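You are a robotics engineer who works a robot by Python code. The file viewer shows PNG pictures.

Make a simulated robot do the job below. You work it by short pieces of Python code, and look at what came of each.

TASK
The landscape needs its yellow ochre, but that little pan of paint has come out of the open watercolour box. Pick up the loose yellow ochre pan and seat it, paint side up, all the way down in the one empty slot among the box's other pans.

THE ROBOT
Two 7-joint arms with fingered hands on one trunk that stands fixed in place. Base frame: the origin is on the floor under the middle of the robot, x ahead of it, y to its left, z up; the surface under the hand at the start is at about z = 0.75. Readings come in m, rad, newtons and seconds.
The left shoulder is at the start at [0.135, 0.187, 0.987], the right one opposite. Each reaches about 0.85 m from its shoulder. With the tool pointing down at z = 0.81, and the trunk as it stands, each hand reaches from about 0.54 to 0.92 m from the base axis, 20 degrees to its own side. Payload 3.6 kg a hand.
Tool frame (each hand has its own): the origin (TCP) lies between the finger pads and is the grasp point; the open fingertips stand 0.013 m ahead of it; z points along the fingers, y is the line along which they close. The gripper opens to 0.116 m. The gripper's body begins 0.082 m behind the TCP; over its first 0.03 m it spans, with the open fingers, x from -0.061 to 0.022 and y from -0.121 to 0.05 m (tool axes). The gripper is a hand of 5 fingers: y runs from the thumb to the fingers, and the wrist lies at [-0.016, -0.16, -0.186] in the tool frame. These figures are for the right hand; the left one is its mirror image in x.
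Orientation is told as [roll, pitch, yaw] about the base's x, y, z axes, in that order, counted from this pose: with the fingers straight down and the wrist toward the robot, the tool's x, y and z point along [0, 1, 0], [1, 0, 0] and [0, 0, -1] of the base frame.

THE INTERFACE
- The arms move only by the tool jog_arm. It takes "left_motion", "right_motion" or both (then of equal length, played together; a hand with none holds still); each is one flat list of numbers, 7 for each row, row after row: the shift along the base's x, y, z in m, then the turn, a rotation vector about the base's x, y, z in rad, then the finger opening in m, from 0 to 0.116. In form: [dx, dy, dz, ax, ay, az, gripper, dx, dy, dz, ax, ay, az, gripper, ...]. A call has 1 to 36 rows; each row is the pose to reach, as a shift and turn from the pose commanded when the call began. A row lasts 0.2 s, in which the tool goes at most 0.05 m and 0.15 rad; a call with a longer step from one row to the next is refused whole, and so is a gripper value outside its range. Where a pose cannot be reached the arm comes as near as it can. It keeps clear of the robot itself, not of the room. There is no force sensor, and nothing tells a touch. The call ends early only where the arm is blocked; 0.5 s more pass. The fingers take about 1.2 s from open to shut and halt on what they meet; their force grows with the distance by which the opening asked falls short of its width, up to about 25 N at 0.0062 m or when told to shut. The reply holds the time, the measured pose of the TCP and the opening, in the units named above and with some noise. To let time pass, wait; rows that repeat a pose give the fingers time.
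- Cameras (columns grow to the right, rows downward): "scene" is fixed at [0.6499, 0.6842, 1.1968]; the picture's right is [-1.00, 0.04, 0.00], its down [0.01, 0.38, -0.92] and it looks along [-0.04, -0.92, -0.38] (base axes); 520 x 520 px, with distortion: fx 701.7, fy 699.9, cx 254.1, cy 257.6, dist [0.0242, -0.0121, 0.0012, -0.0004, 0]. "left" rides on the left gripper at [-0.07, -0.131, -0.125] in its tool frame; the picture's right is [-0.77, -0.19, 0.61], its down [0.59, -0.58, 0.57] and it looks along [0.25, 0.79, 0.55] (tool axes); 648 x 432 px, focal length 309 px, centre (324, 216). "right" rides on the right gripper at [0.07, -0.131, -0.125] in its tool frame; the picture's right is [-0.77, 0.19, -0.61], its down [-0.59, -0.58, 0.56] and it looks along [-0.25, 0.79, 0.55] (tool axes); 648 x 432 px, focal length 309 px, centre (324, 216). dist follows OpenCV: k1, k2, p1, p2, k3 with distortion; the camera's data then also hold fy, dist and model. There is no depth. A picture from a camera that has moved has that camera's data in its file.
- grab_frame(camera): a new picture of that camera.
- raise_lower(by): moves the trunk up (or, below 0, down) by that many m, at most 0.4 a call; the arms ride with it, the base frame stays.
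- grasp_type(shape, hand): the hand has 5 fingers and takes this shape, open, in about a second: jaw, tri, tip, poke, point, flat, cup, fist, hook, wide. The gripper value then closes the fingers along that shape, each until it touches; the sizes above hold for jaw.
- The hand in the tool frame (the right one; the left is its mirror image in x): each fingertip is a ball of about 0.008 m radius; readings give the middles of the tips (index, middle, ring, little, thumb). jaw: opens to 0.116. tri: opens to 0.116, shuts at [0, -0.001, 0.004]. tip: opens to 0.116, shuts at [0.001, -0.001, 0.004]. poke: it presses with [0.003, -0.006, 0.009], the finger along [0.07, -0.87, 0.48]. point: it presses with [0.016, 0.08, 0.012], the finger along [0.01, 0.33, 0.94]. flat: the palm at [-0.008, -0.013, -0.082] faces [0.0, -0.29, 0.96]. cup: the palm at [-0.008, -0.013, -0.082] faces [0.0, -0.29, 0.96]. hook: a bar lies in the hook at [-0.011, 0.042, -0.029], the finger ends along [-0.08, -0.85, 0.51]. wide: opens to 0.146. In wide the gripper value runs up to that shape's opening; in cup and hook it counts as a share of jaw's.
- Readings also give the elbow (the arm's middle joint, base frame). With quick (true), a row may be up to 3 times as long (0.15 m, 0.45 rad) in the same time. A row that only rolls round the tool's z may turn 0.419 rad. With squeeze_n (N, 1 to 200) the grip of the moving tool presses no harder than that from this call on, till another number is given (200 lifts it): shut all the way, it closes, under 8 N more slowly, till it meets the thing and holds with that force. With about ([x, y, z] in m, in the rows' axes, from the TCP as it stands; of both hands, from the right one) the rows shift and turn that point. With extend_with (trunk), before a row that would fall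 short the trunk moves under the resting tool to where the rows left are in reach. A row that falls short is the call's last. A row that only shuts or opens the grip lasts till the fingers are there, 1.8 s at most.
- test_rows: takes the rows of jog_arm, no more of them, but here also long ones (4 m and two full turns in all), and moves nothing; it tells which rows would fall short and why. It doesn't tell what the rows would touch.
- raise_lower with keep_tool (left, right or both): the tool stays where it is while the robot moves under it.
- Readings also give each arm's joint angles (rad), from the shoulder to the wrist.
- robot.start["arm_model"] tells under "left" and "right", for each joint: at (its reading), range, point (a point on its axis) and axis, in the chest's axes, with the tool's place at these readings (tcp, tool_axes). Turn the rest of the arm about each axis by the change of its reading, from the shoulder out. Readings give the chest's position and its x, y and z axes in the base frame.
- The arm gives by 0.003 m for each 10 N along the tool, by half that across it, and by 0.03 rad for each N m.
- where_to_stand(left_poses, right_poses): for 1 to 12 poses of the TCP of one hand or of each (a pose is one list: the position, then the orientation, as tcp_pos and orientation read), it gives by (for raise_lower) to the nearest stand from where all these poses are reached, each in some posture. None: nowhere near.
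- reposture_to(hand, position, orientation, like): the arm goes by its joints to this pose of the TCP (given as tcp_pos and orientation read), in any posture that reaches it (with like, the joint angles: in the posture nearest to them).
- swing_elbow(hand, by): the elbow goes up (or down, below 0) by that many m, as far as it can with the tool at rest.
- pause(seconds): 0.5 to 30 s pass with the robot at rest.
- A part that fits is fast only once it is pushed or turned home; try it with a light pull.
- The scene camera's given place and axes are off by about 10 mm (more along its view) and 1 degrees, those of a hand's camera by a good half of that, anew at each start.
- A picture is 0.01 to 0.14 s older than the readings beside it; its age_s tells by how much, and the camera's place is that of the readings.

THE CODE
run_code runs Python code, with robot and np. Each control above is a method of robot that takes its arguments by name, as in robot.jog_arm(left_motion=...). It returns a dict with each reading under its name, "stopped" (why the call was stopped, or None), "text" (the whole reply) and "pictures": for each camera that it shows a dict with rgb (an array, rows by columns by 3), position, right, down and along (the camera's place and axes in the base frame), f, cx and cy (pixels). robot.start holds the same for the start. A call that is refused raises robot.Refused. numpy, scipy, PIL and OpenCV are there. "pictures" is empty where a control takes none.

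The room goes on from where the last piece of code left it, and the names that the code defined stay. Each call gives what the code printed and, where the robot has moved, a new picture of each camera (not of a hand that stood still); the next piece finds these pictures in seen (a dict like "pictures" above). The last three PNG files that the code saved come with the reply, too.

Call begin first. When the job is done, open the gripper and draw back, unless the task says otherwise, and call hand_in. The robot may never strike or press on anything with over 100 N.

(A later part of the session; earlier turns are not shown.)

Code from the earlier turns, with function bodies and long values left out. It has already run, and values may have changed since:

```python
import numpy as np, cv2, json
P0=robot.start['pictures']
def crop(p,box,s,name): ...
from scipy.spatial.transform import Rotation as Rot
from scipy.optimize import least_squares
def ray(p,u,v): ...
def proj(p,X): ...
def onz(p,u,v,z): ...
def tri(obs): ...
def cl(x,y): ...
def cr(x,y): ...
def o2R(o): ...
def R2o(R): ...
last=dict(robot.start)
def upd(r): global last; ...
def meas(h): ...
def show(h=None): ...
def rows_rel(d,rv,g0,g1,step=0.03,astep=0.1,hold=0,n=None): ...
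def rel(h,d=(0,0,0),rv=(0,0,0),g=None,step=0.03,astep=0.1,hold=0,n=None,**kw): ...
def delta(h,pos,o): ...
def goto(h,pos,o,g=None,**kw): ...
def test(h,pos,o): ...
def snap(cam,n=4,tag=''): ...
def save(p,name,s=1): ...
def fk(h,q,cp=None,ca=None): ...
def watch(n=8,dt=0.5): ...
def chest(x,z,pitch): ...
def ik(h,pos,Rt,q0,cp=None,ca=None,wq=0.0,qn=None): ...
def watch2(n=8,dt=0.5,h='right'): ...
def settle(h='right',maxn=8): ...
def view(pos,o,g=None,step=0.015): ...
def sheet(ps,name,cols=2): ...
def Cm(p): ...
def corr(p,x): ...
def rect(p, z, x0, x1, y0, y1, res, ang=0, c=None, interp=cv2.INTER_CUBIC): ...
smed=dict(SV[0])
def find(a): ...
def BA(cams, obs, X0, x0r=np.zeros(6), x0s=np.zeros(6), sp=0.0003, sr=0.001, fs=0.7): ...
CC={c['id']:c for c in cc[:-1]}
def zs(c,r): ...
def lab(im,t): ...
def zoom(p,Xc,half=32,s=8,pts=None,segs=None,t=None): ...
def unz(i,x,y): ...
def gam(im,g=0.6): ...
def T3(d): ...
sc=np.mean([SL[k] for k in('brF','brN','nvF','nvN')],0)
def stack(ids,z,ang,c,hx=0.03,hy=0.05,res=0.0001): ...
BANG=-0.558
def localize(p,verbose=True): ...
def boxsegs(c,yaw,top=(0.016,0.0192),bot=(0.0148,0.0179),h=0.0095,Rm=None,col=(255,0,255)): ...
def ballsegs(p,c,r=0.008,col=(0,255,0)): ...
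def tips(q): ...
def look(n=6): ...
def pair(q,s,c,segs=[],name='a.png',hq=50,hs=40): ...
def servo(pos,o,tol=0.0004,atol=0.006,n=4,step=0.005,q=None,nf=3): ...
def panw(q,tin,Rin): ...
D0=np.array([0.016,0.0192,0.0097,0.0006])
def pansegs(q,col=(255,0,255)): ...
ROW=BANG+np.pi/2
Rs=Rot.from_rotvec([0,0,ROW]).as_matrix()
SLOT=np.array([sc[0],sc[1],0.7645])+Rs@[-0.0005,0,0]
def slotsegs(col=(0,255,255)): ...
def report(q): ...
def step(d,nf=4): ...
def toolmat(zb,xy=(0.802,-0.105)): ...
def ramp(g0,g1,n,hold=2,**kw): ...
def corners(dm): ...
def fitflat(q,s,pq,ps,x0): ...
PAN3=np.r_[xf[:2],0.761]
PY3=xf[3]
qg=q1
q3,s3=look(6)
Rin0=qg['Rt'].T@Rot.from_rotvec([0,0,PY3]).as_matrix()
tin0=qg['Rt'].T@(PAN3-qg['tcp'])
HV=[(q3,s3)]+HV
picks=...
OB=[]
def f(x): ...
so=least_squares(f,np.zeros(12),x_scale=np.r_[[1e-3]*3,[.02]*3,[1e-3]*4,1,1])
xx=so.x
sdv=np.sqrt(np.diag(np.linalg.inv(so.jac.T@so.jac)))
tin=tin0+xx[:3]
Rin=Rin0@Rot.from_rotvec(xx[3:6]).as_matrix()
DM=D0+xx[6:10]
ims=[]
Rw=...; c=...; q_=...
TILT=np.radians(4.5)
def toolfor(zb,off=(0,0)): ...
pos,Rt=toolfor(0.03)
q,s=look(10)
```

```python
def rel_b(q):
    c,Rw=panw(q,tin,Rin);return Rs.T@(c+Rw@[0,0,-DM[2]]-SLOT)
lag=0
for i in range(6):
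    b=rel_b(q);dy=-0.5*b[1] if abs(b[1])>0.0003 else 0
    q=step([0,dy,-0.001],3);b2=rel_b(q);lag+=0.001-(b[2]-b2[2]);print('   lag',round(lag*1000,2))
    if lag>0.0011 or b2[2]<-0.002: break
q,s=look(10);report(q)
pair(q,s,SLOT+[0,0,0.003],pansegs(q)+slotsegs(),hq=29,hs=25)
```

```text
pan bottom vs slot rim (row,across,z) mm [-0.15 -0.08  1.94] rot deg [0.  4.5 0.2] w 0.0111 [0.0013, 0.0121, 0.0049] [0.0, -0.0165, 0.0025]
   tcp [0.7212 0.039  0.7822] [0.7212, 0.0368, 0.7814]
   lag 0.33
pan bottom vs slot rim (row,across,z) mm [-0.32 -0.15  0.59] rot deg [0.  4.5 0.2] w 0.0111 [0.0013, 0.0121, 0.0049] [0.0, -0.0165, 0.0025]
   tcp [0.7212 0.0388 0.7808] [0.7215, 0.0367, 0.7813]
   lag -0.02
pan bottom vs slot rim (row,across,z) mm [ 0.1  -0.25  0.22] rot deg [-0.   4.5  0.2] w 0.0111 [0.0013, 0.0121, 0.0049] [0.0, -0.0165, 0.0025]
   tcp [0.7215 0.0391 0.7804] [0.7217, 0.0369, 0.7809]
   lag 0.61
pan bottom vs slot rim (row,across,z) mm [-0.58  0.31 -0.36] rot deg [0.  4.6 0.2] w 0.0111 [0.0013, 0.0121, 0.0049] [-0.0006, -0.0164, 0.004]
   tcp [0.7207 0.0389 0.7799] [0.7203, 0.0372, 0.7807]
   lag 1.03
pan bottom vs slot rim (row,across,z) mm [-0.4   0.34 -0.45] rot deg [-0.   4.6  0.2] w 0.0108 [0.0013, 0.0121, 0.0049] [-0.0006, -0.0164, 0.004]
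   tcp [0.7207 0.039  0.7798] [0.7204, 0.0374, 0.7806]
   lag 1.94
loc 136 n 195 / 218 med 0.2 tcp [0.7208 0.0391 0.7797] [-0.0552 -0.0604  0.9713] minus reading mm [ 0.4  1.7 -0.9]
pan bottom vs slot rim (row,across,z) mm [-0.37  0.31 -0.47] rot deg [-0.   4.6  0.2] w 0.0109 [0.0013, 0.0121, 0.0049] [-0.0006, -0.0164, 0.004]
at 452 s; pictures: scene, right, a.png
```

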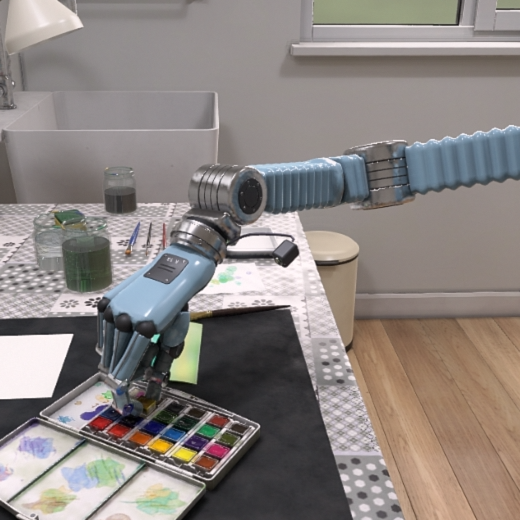

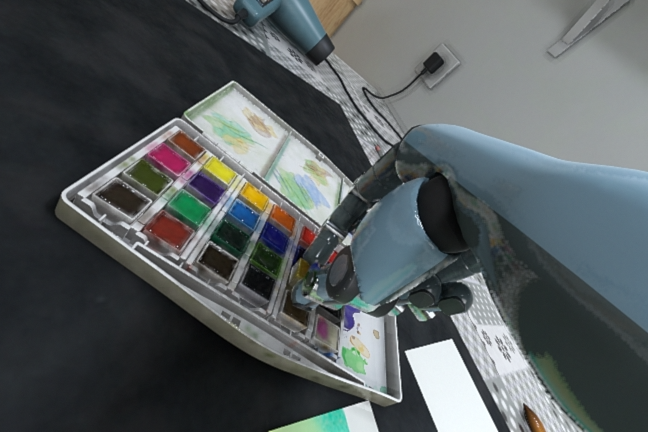

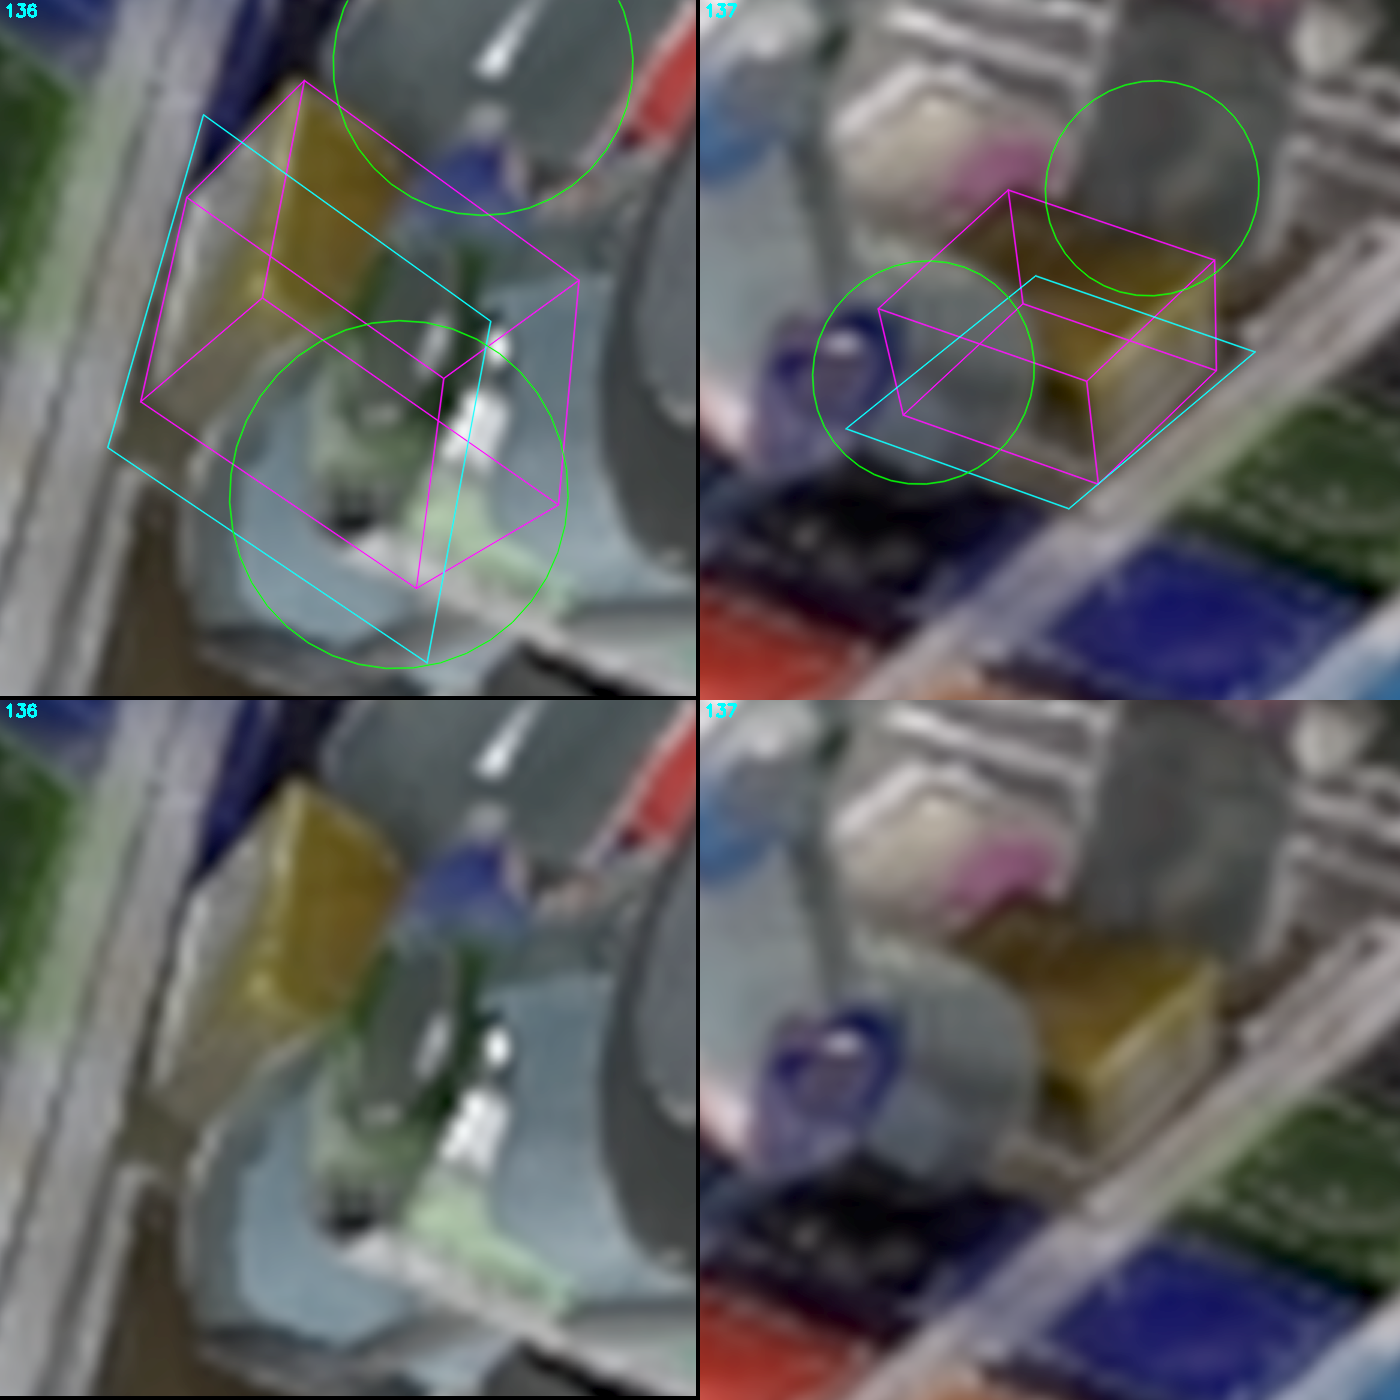

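```python
q=step([0.0002,-0.0001,0.0012],4)
q,s=look(10);report(q)
pair(q,s,SLOT+[0,0,0.003],pansegs(q)+slotsegs(),hq=29,hs=25)
```

```text
pan bottom vs slot rim (row,across,z) mm [-0.28  0.31 -0.38] rot deg [-0.   4.6  0.2] w 0.0108 [0.0013, 0.0121, 0.0049] [-0.0006, -0.0164, 0.004]
   tcp [0.7208 0.0391 0.7798] [0.7205, 0.0374, 0.7807]
loc 139 n 190 / 217 med 0.2 tcp [0.7208 0.0391 0.7798] [-0.0551 -0.06    0.9713] minus reading mm [ 0.3  1.6 -0.9]
pan bottom vs slot rim (row,across,z) mm [-0.27  0.31 -0.41] rot deg [-0.   4.6  0.2] w 0.0108 [0.0013, 0.0121, 0.0049] [-0.0006, -0.0164, 0.004]
at 456 s; pictures: scene, a.png
```

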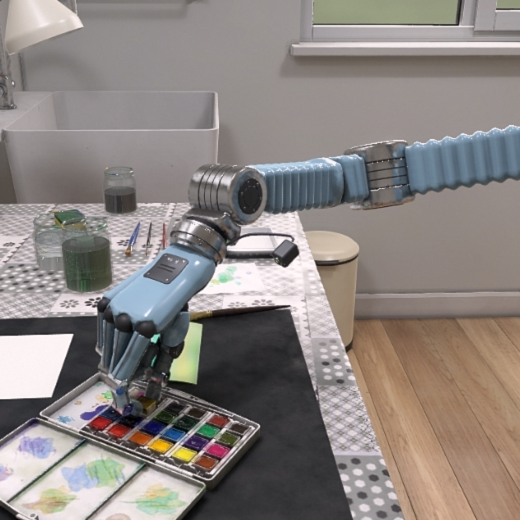

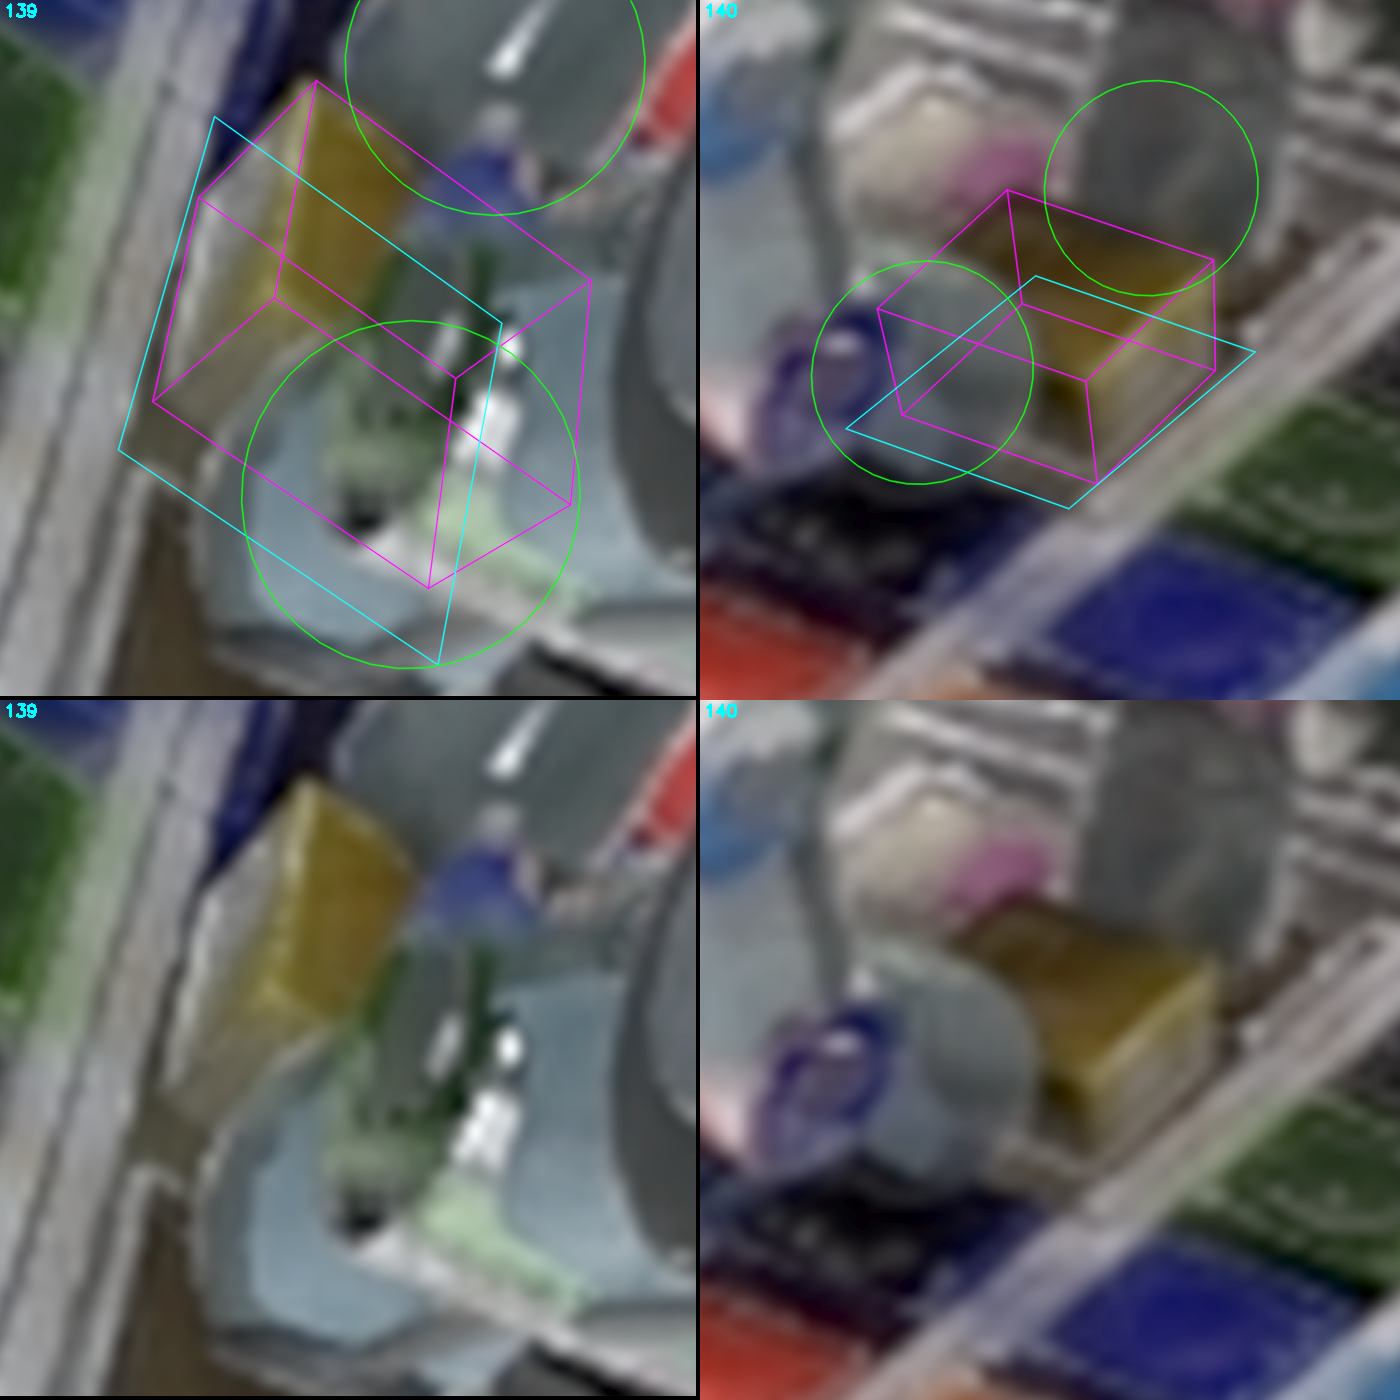

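```python
ramp(0.009,0.019,11)
q,s=look(10)
seat=boxsegs(SLOT,ROW,top=DM[:2],bot=DM[:2]-2*DM[3],h=DM[2])[:1]
pair(q,s,SLOT+[0,0,0.003],seat+slotsegs(),hq=29,hs=25)
```

```text
dt 3.5 None 0.0127 [-0.0003, 0.0158, 0.0051] [-0.0003, -0.0236, 0.0058]
loc 141 n 195 / 214 med 0.21 tcp [0.7214 0.0387 0.7798] [-0.055  -0.0596  0.9713] minus reading mm [-0.8  1.6  1. ]
at 462 s; pictures: scene, right, a.png
```

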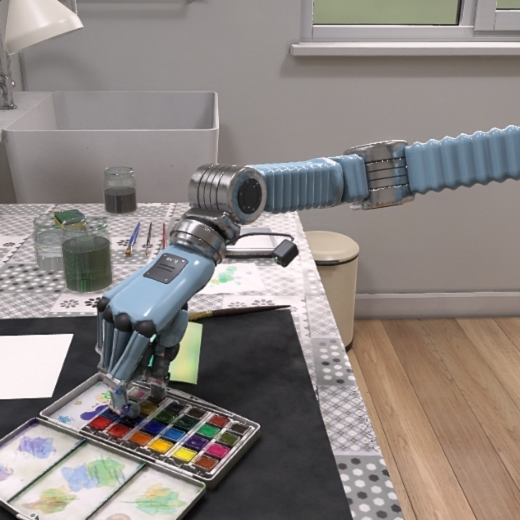

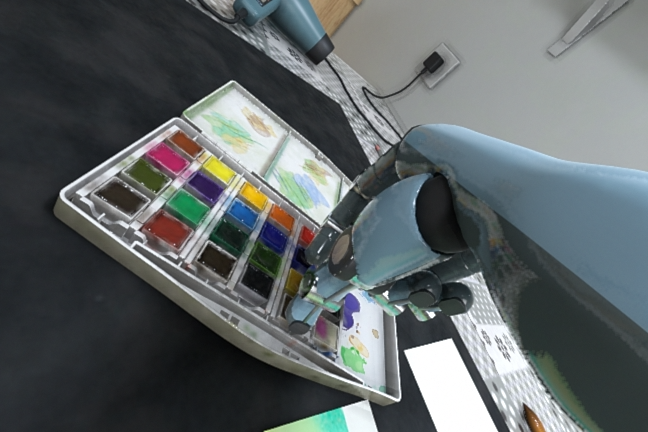

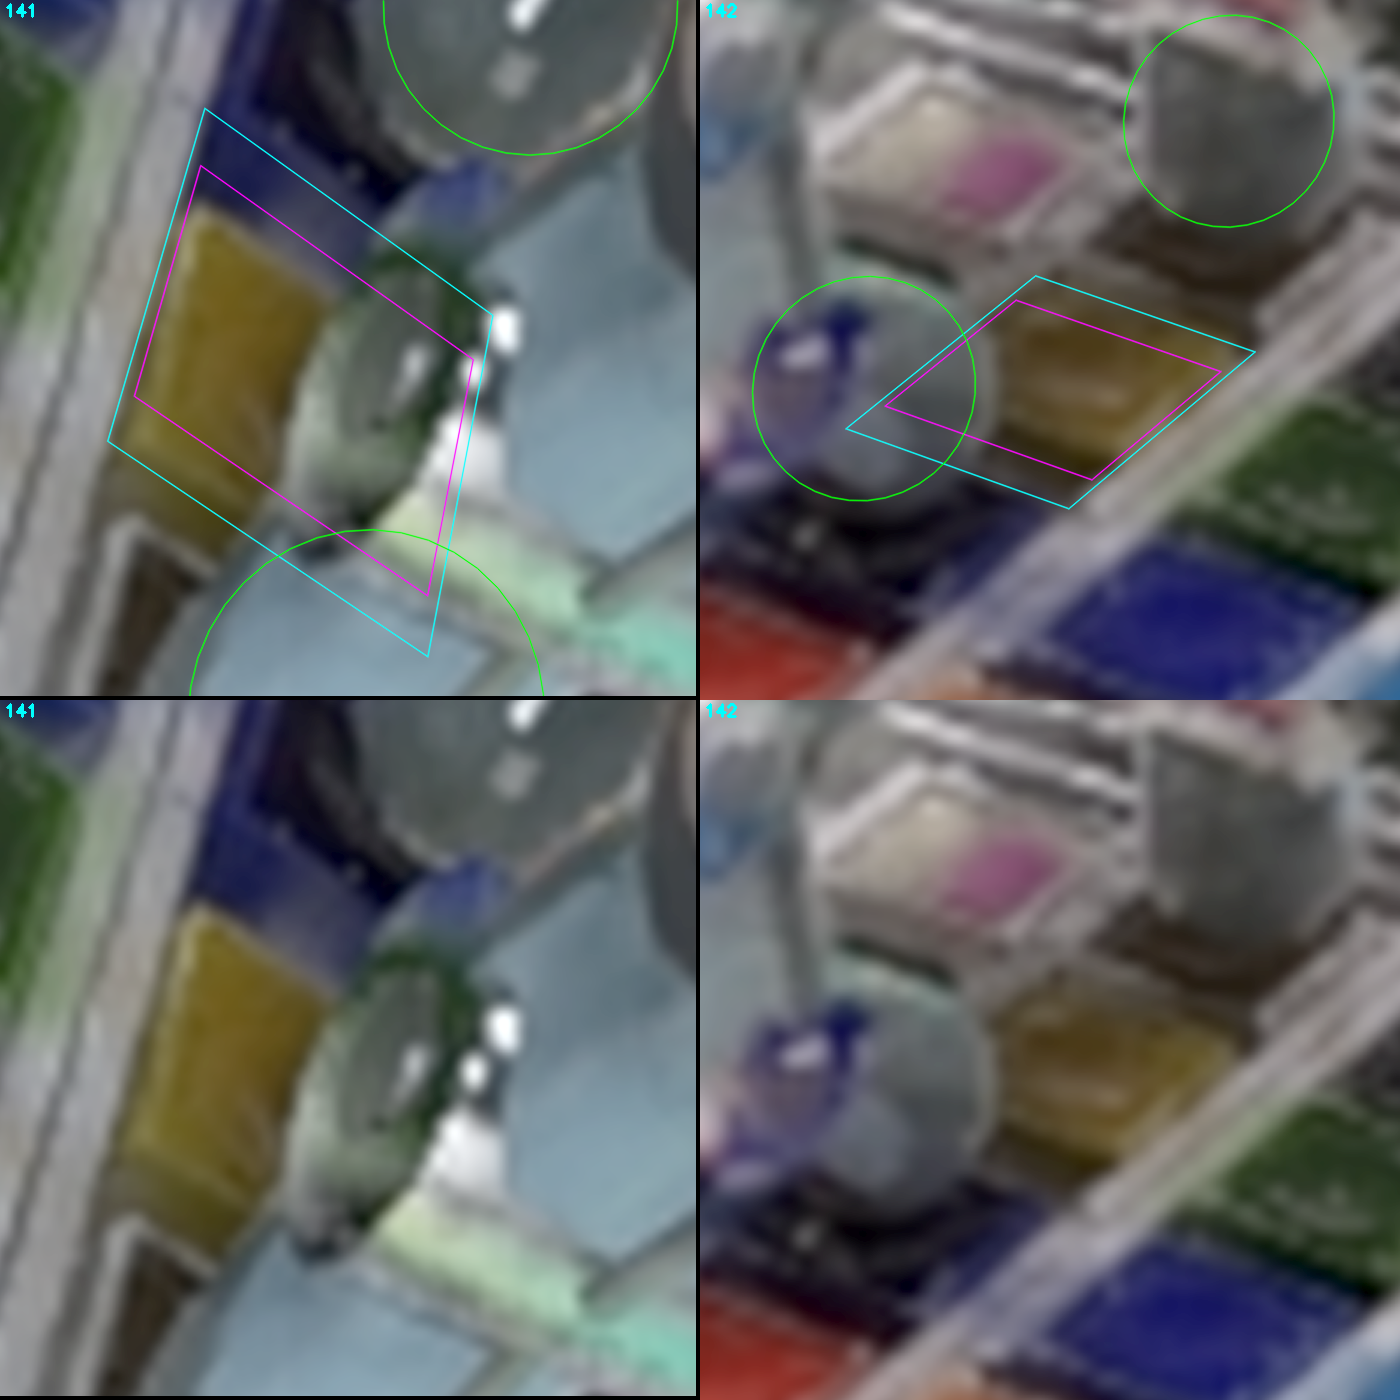

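```python
rel('right',[0,0,0.004],n=3);rel('right',[0,0,0.036],step=0.006)
rel('right',g=0.012,hold=1,squeeze_n=3)
def lookat(pos,o):
    t=test('right',pos,o).split('\n')[0]
    if not t.startswith('every'): print('skip',t);return None
    goto('right',pos,o,step=0.012,astep=0.05);settle();return localize(snap('right',8))
AV=[lookat(*a) for a in[([0.78,0.04,0.82],[0,0.2,0.45]),([0.76,-0.02,0.83],[0,0,0]),([0.78,-0.03,0.83],[0,0.35,-0.3]),([0.76,-0.01,0.81],[0,0,-0.53])]]
AV=[a for a in AV if a is not None]
ims=[lab(rect(a,0.7645,-0.02,0.02,-0.05,0.05,0.00014,ang=BANG,c=sc[:2])[0],a['id']) for a in AV]
sheet(ims,'a.png',2)
sheet([gam(zoom(a,SLOT,half=42,s=8),0.8) for a in AV],'b.png',2)
```

```text
loc 143 n 463 / 490 med 0.12 tcp [0.78   0.0415 0.8197] [0.0041 0.1976 0.4497] minus reading mm [-0.1  1.2  0.5]
loc 144 n 785 / 862 med 0.13 tcp [ 0.7595 -0.0192  0.831 ] [-0.0037  0.0003 -0.0035] minus reading mm [ 0.2  1.  -1. ]
loc 145 n 848 / 898 med 0.12 tcp [ 0.7801 -0.0295  0.828 ] [ 0.0035  0.3445 -0.2973] minus reading mm [ 0.5 -0.7 -0.6]
loc 146 n 894 / 967 med 0.13 tcp [ 0.7603 -0.0116  0.8106] [-0.0025  0.0066 -0.5318] minus reading mm [-0.9 -0.2  0.4]
at 482 s; pictures: scene, right, a.png, b.png
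```

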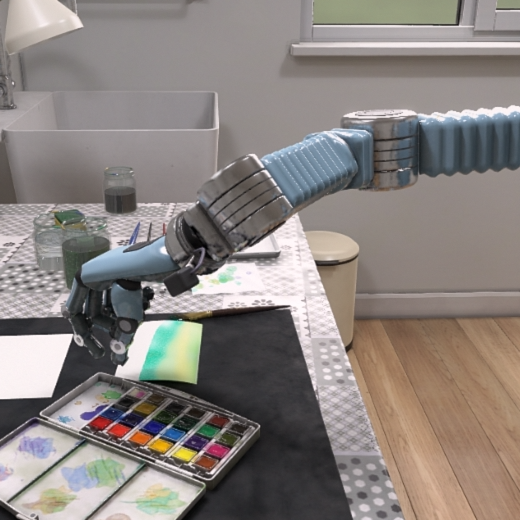

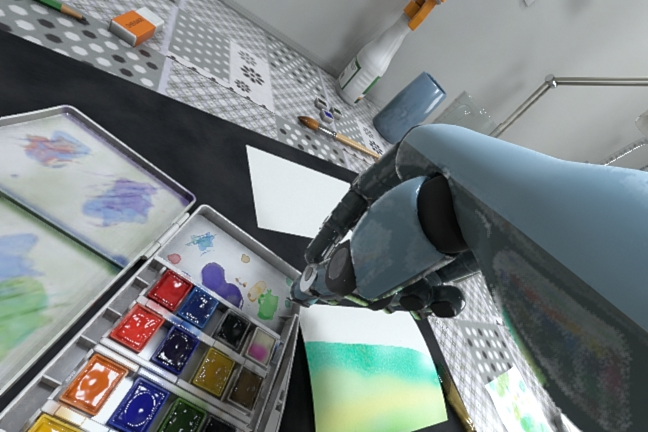

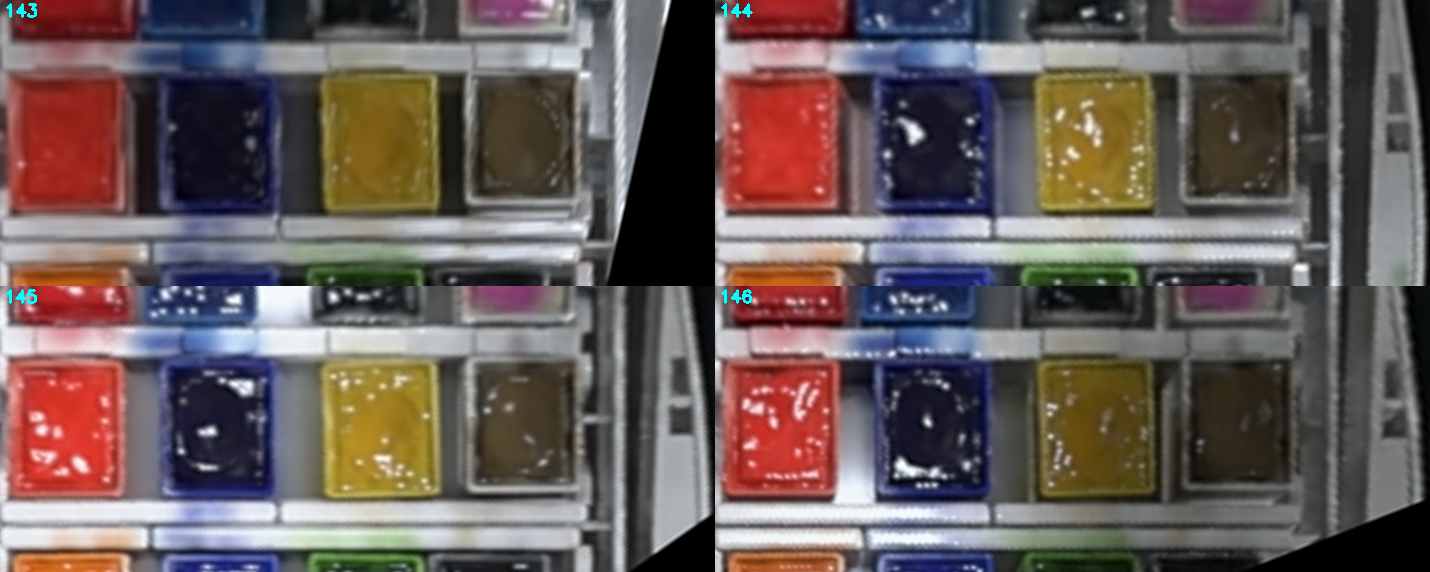

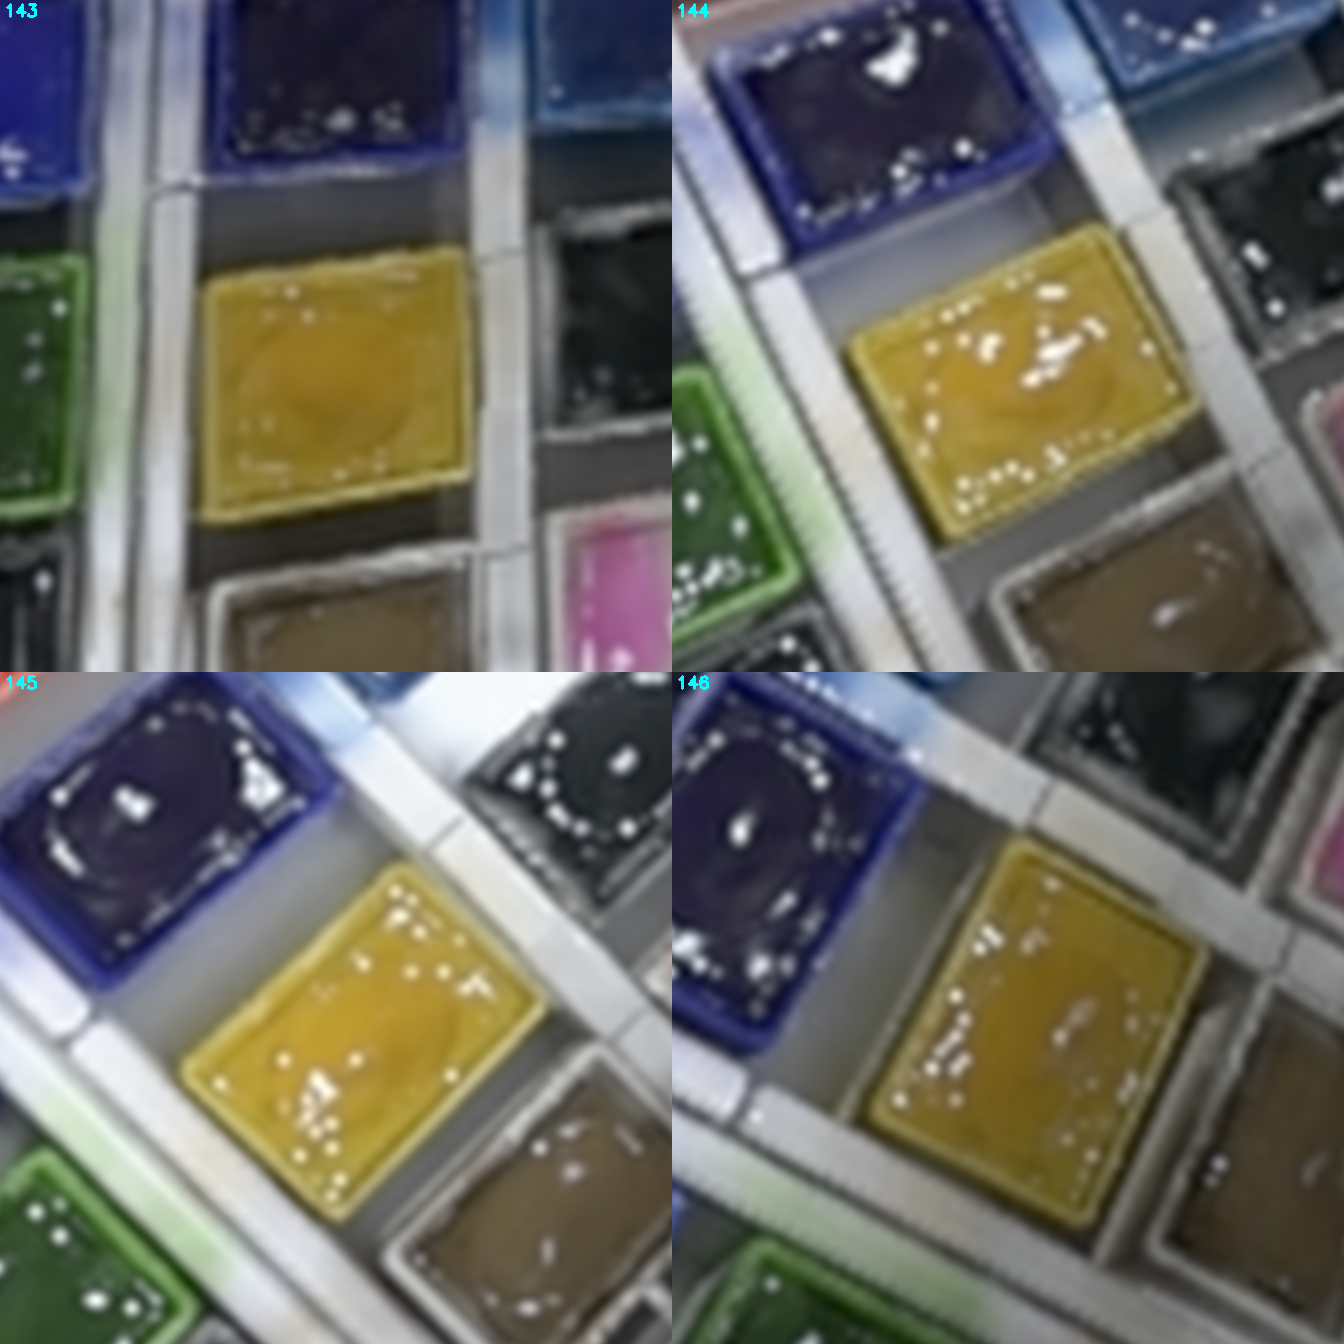

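```python
for n,d in dict(nn={143:(205,283),144:(175,345),145:(180,400),146:(194,441)},nf={143:(467,247),144:(431,220),145:(402,188),146:(345,164)},
 bf={143:(473,481),144:(528,405),145:(548,330),146:(536,273)},bn={143:(200,525),144:(278,545),145:(337,552),146:(413,558)}).items():
    Xp,e=T3(d);print(n,Xp,(Rs.T@(Xp-SLOT)*1000).round(1),e)
BR=SLOT+Rs@[-0.0225,0,0]
sheet([gam(zoom(a,BR,half=34,s=10),0.7) for a in AV],'a.png',2)
sheet([gam(zoom(dict(CC[i],id=1000+i),BR,half=34,s=10),0.7) for i in(20,8,16,14)],'b.png',2)
```

```text
nn [0.7139 0.0452 0.7643] [ 4.8  9.3 -0.2] 0.4
nf [0.7297 0.036  0.7657] [ 5.3 -9.   1.2] 0.2
bf [0.7219 0.0224 0.7647] [-10.4  -9.5   0.2] 0.8
bn [0.7057 0.0318 0.7646] [-10.9   9.2   0.1] 0.4
at 482 s; pictures: a.png, b.png
```

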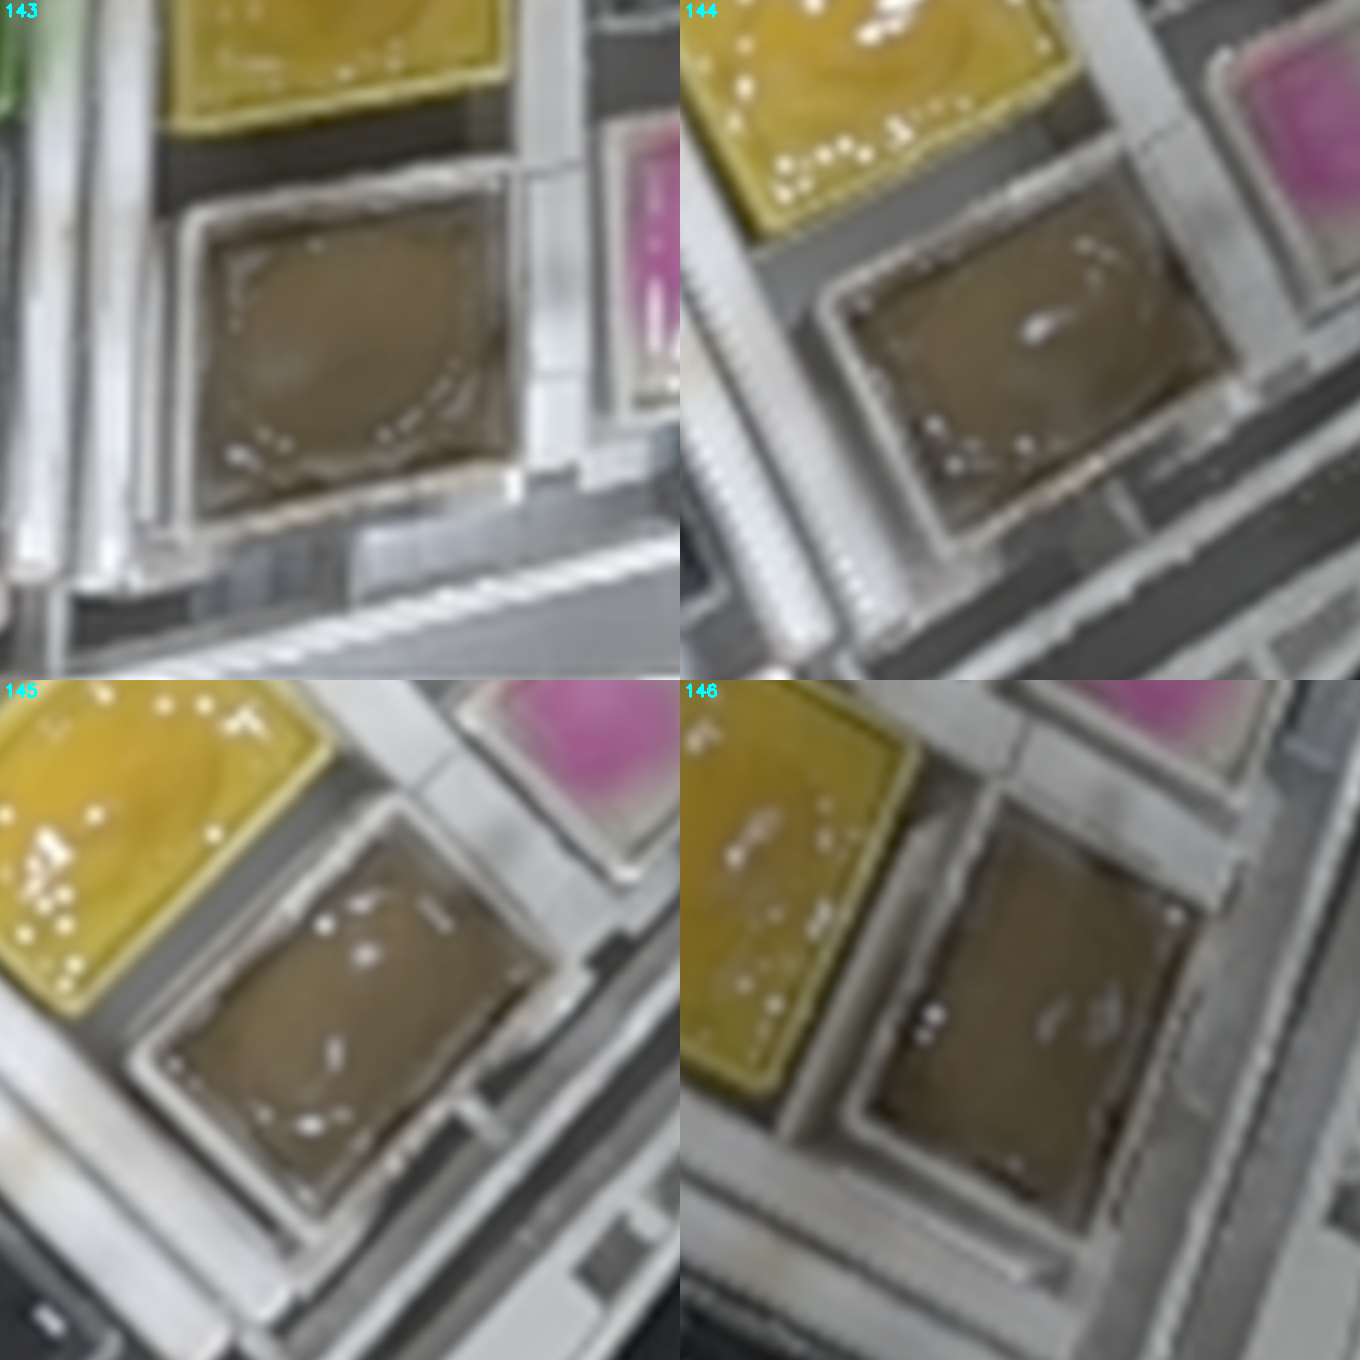

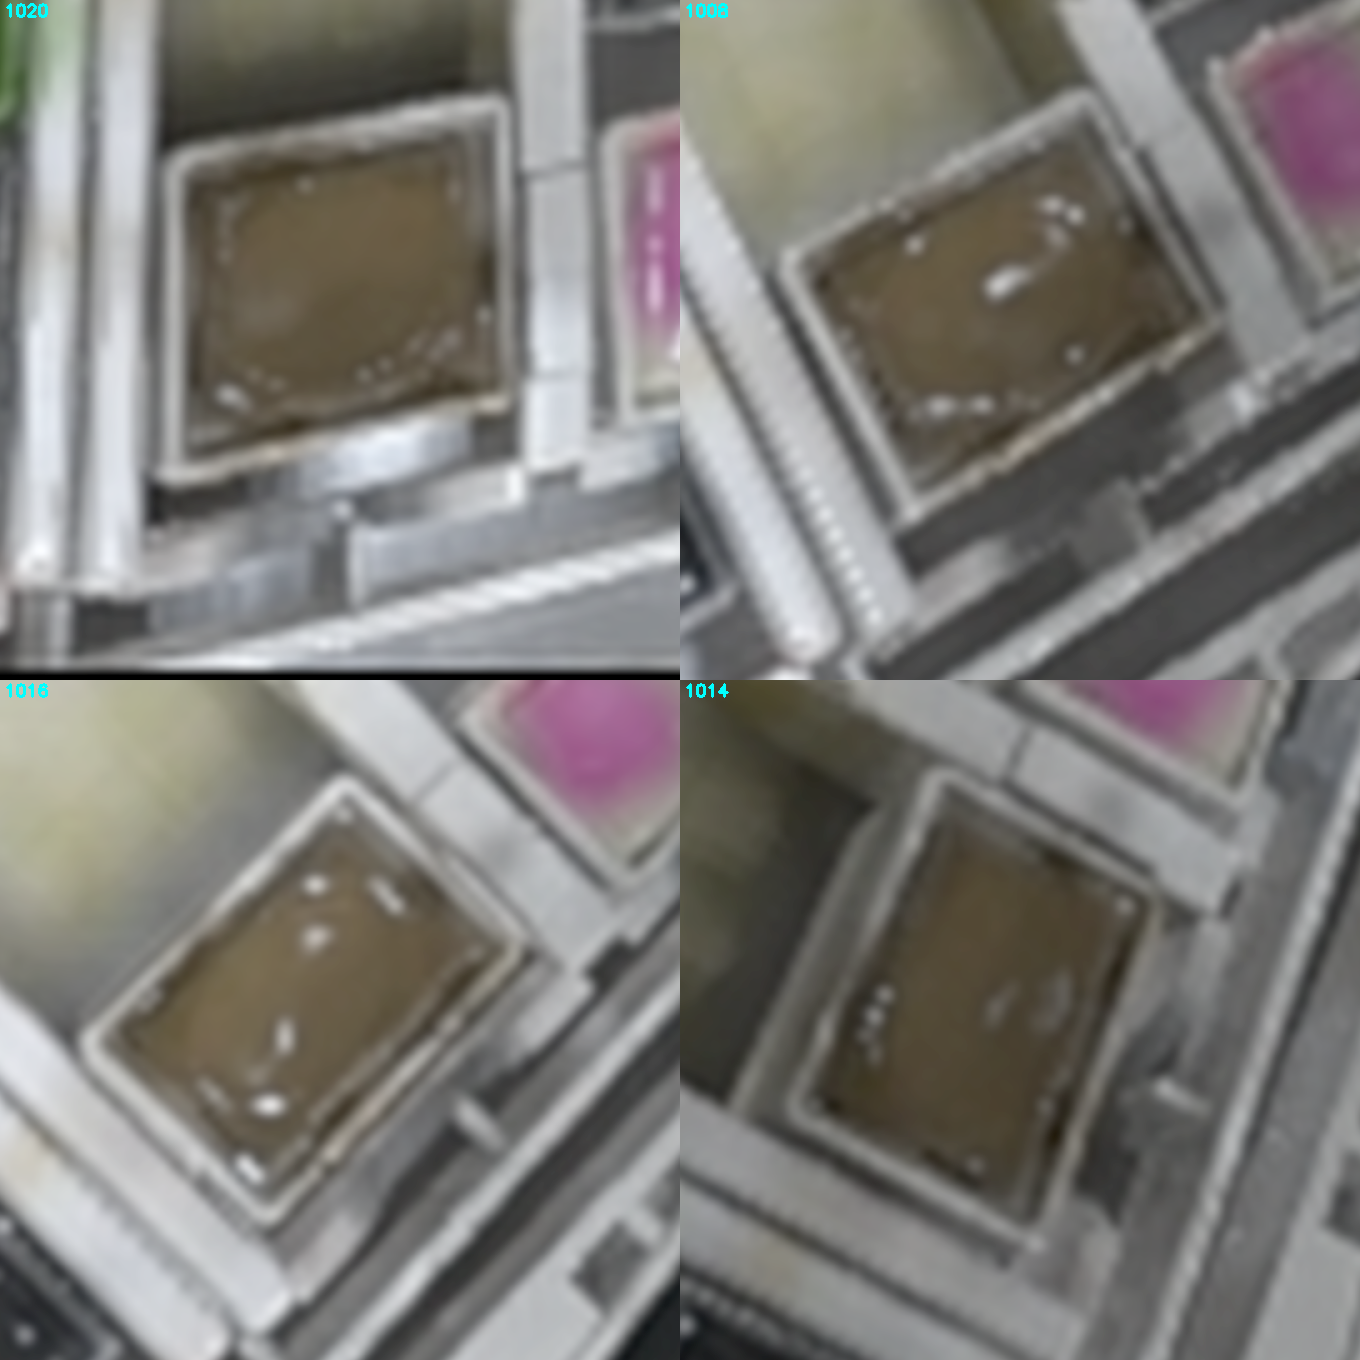

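```python
for n,d in dict(brn={143:(183,210),144:(138,295),145:(128,382),146:(162,433)},brf={143:(524,160),144:(448,125),145:(402,108),146:(320,95)}).items():
    Xp,e=T3(d);print(n,Xp,(Rs.T@(Xp-SLOT)*1000).round(1),e)
AV+=[a for a in[lookat(*a) for a in[([0.74,0.0,0.81],[-0.3,0,0.1]),([0.76,0.02,0.81],[0,0,0.95]),([0.69,0.02,0.81],[0,-0.1,-0.5])]] if a is not None]
def sweep(c,views,hx=0.0095,hy=0.011):
    zs=np.arange(0.7625,0.7666,0.0002);sc_=[]
    for z in zs:
        fs=[]
        for a in views:
            im=rect(a,z,-hx,hx,-hy,hy,0.0002,ang=ROW,c=c)[0].astype(np.float32)
            g=np.log(np.minimum(im,200).mean(2)+15);g=cv2.GaussianBlur(g,(0,0),1.3)-cv2.GaussianBlur(g,(0,0),4)
            g[17:-17,17:-17]=0;g=np.clip(g,-.12,.12);fs.append(g.ravel()/np.linalg.norm(g))
        fs=np.array(fs);C=fs@fs.T;sc_.append((C.sum()-len(fs))/(len(fs)*(len(fs)-1)))
    sc_=np.array(sc_);k=np.clip(sc_.argmax(),2,len(zs)-3);pp=np.polyfit(zs[k-2:k+3]-zs[k],sc_[k-2:k+3],2);return round(zs[k]-pp[1]/2/pp[0],5),round(sc_.max(),2)
cen=dict(ochre=(-0.0028,0),brown=(-0.0225,-0.0005),navy=(0.0198,0),red=(0.041,0),black=(-0.001,-0.025),green=(-0.0005,0.0272),blue=(0.02,0.027))
for k,v in cen.items(): print(k,sweep((SLOT+Rs@[v[0],v[1],0])[:2],AV))
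sheet([gam(zoom(a,SLOT+Rs@[-0.003,0,0],half=42,s=8),0.8) for a in AV[4:]],'a.png',2)
```

```text
brn [0.7042 0.0282 0.7655] [-14.8   8.5   1. ] 0.7
brf [0.7199 0.0183 0.7655] [-14.9 -10.    1. ] 0.4
loc 147 n 608 / 684 med 0.17 tcp [0.7393 0.0014 0.8101] [-0.2985  0.0012  0.0993] minus reading mm [ 0.6  0.7 -0.7]
loc 148 n 359 / 390 med 0.16 tcp [0.7606 0.0218 0.8085] [ 0.0025 -0.0086  0.946 ] minus reading mm [0.3 3.1 0.8]
loc 149 n 645 / 723 med 0.16 tcp [0.6902 0.021  0.8116] [-0.0012 -0.101  -0.4984] minus reading mm [-0.5 -0.8  0.1]
ochre (np.float64(0.76474), np.float32(0.64))
brown (np.float64(0.76472), np.float32(0.71))
navy (np.float64(0.76465), np.float32(0.47))
red (np.float64(0.76471), np.float32(0.51))
black (np.float64(0.7648), np.float32(0.64))
green (np.float64(0.76512), np.float32(0.46))
blue (np.float64(0.76496), np.float32(0.39))
at 500 s; pictures: scene, right, a.png
```

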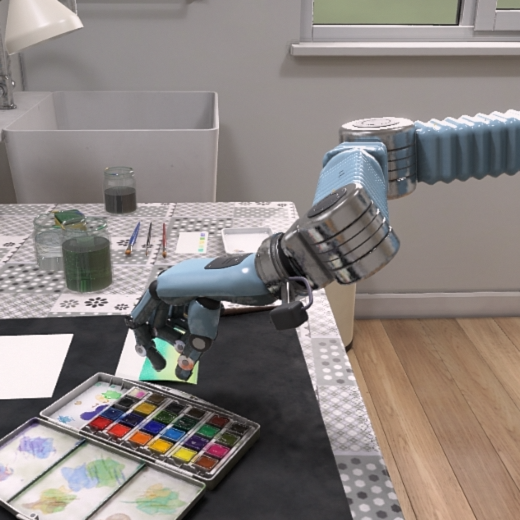

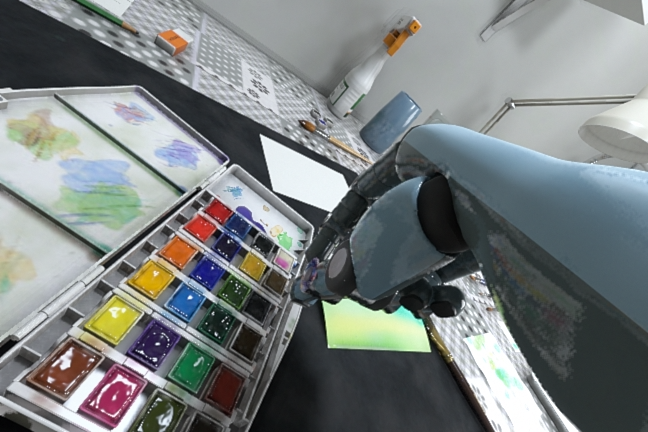

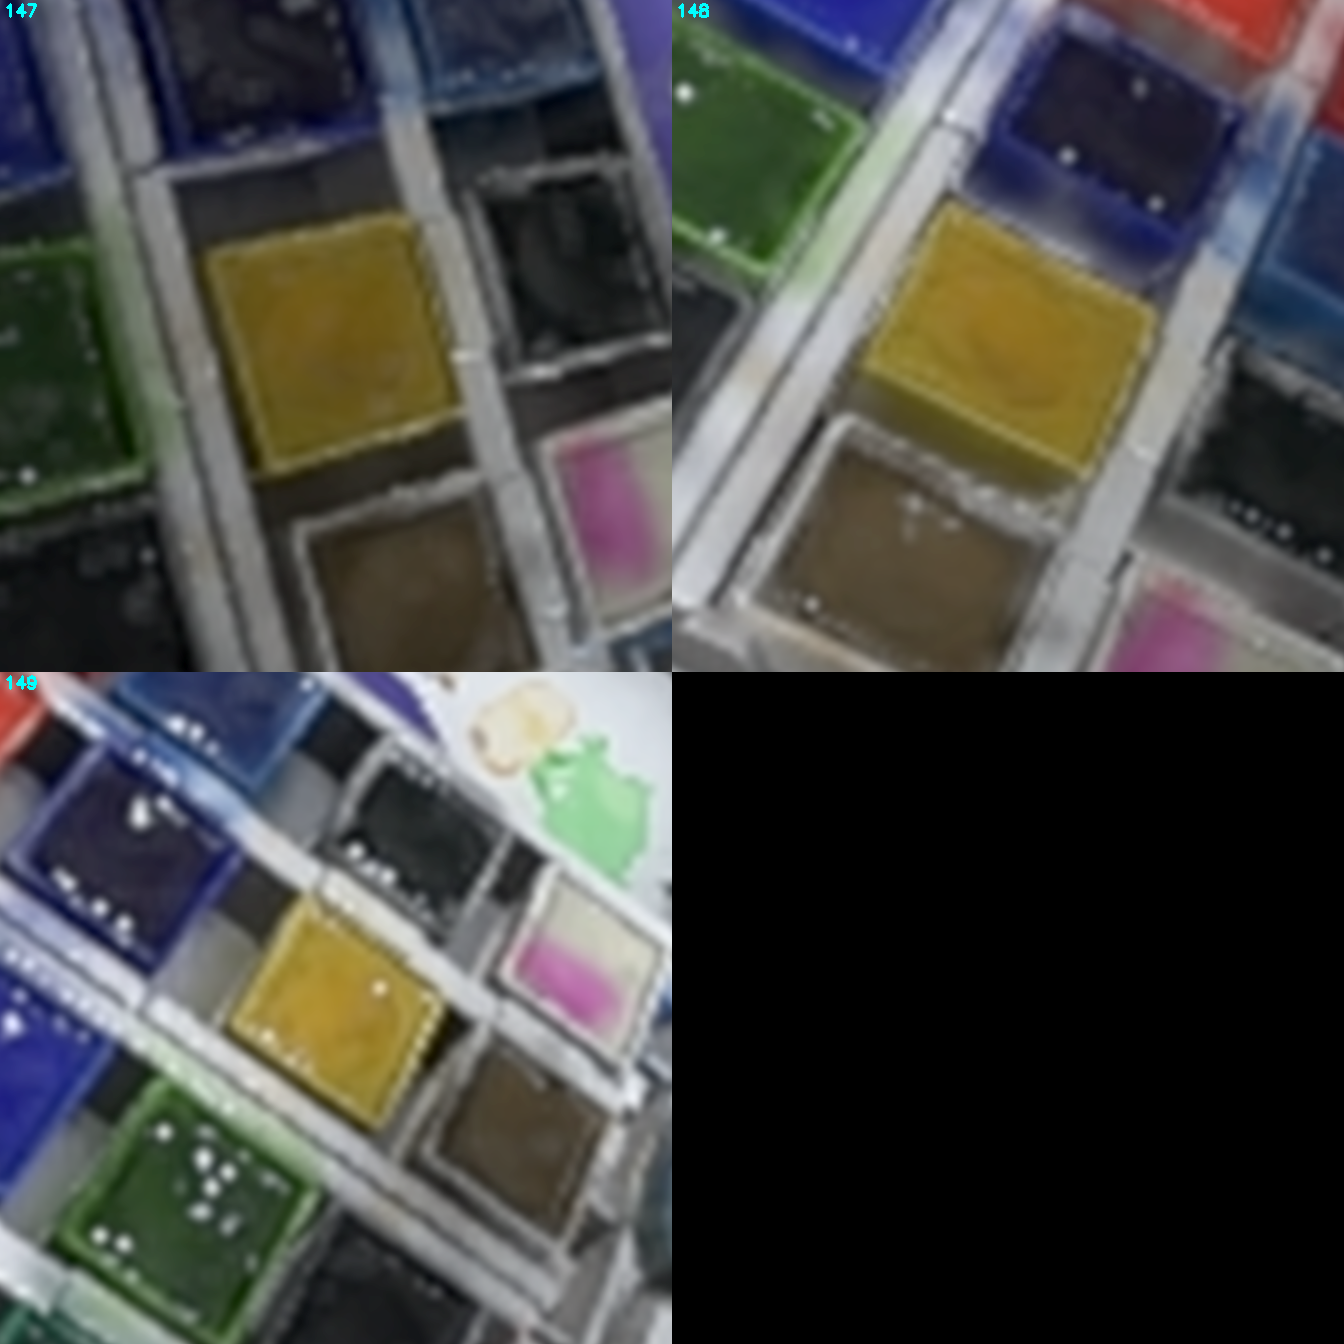

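```python
rel('right',[0,0,0.06],step=0.012)
print(test('right',[0.62,-0.18,0.95],[0,0,0]).split('\n')[0])
goto('right',[0.62,-0.18,0.95],[0,0,0],step=0.015,astep=0.05)
rel('right',g=0.116,n=4,hold=3,squeeze_n=200)
settle();upd(robot.pause(seconds=3));show()
sf=snap('scene',8);pf=snap('right',4)
a=smed['rgb'];b=sf['rgb']
def cr_(im):return cv2.resize(im[150:520,0:340],None,fx=2,fy=2,interpolation=cv2.INTER_CUBIC)
d=np.clip(np.abs(P0['scene']['rgb'].astype(int)-b.astype(int))*3,0,255).astype(np.uint8)
sheet([cr_(P0['scene']['rgb']),cr_(b),cr_(d)],'a.png',3)
crop(sf,(60,360,270,490),6,'b.png')
```

```text
every row is in reach
left [0.1208, 0.66, 0.8513] [-0.001, 0.003, 1.352] w 0.1159 q [-0.648, 0.592, 1.506, 2.225, 0.808, -1.573, 0.672] elbow [-0.1287, 0.3736, 0.8732]
right [0.6203, -0.1805, 0.9488] [0.001, -0.002, 0.001] w 0.1148 q [1.531, 1.361, -0.782, 2.073, 1.093, -1.431, 1.072] elbow [0.3118, -0.4333, 1.0519]
t 513.0 stopped None chest [0.0843, 0.0001, 1.0041]
at 514 s; pictures: scene, right, b.png
```

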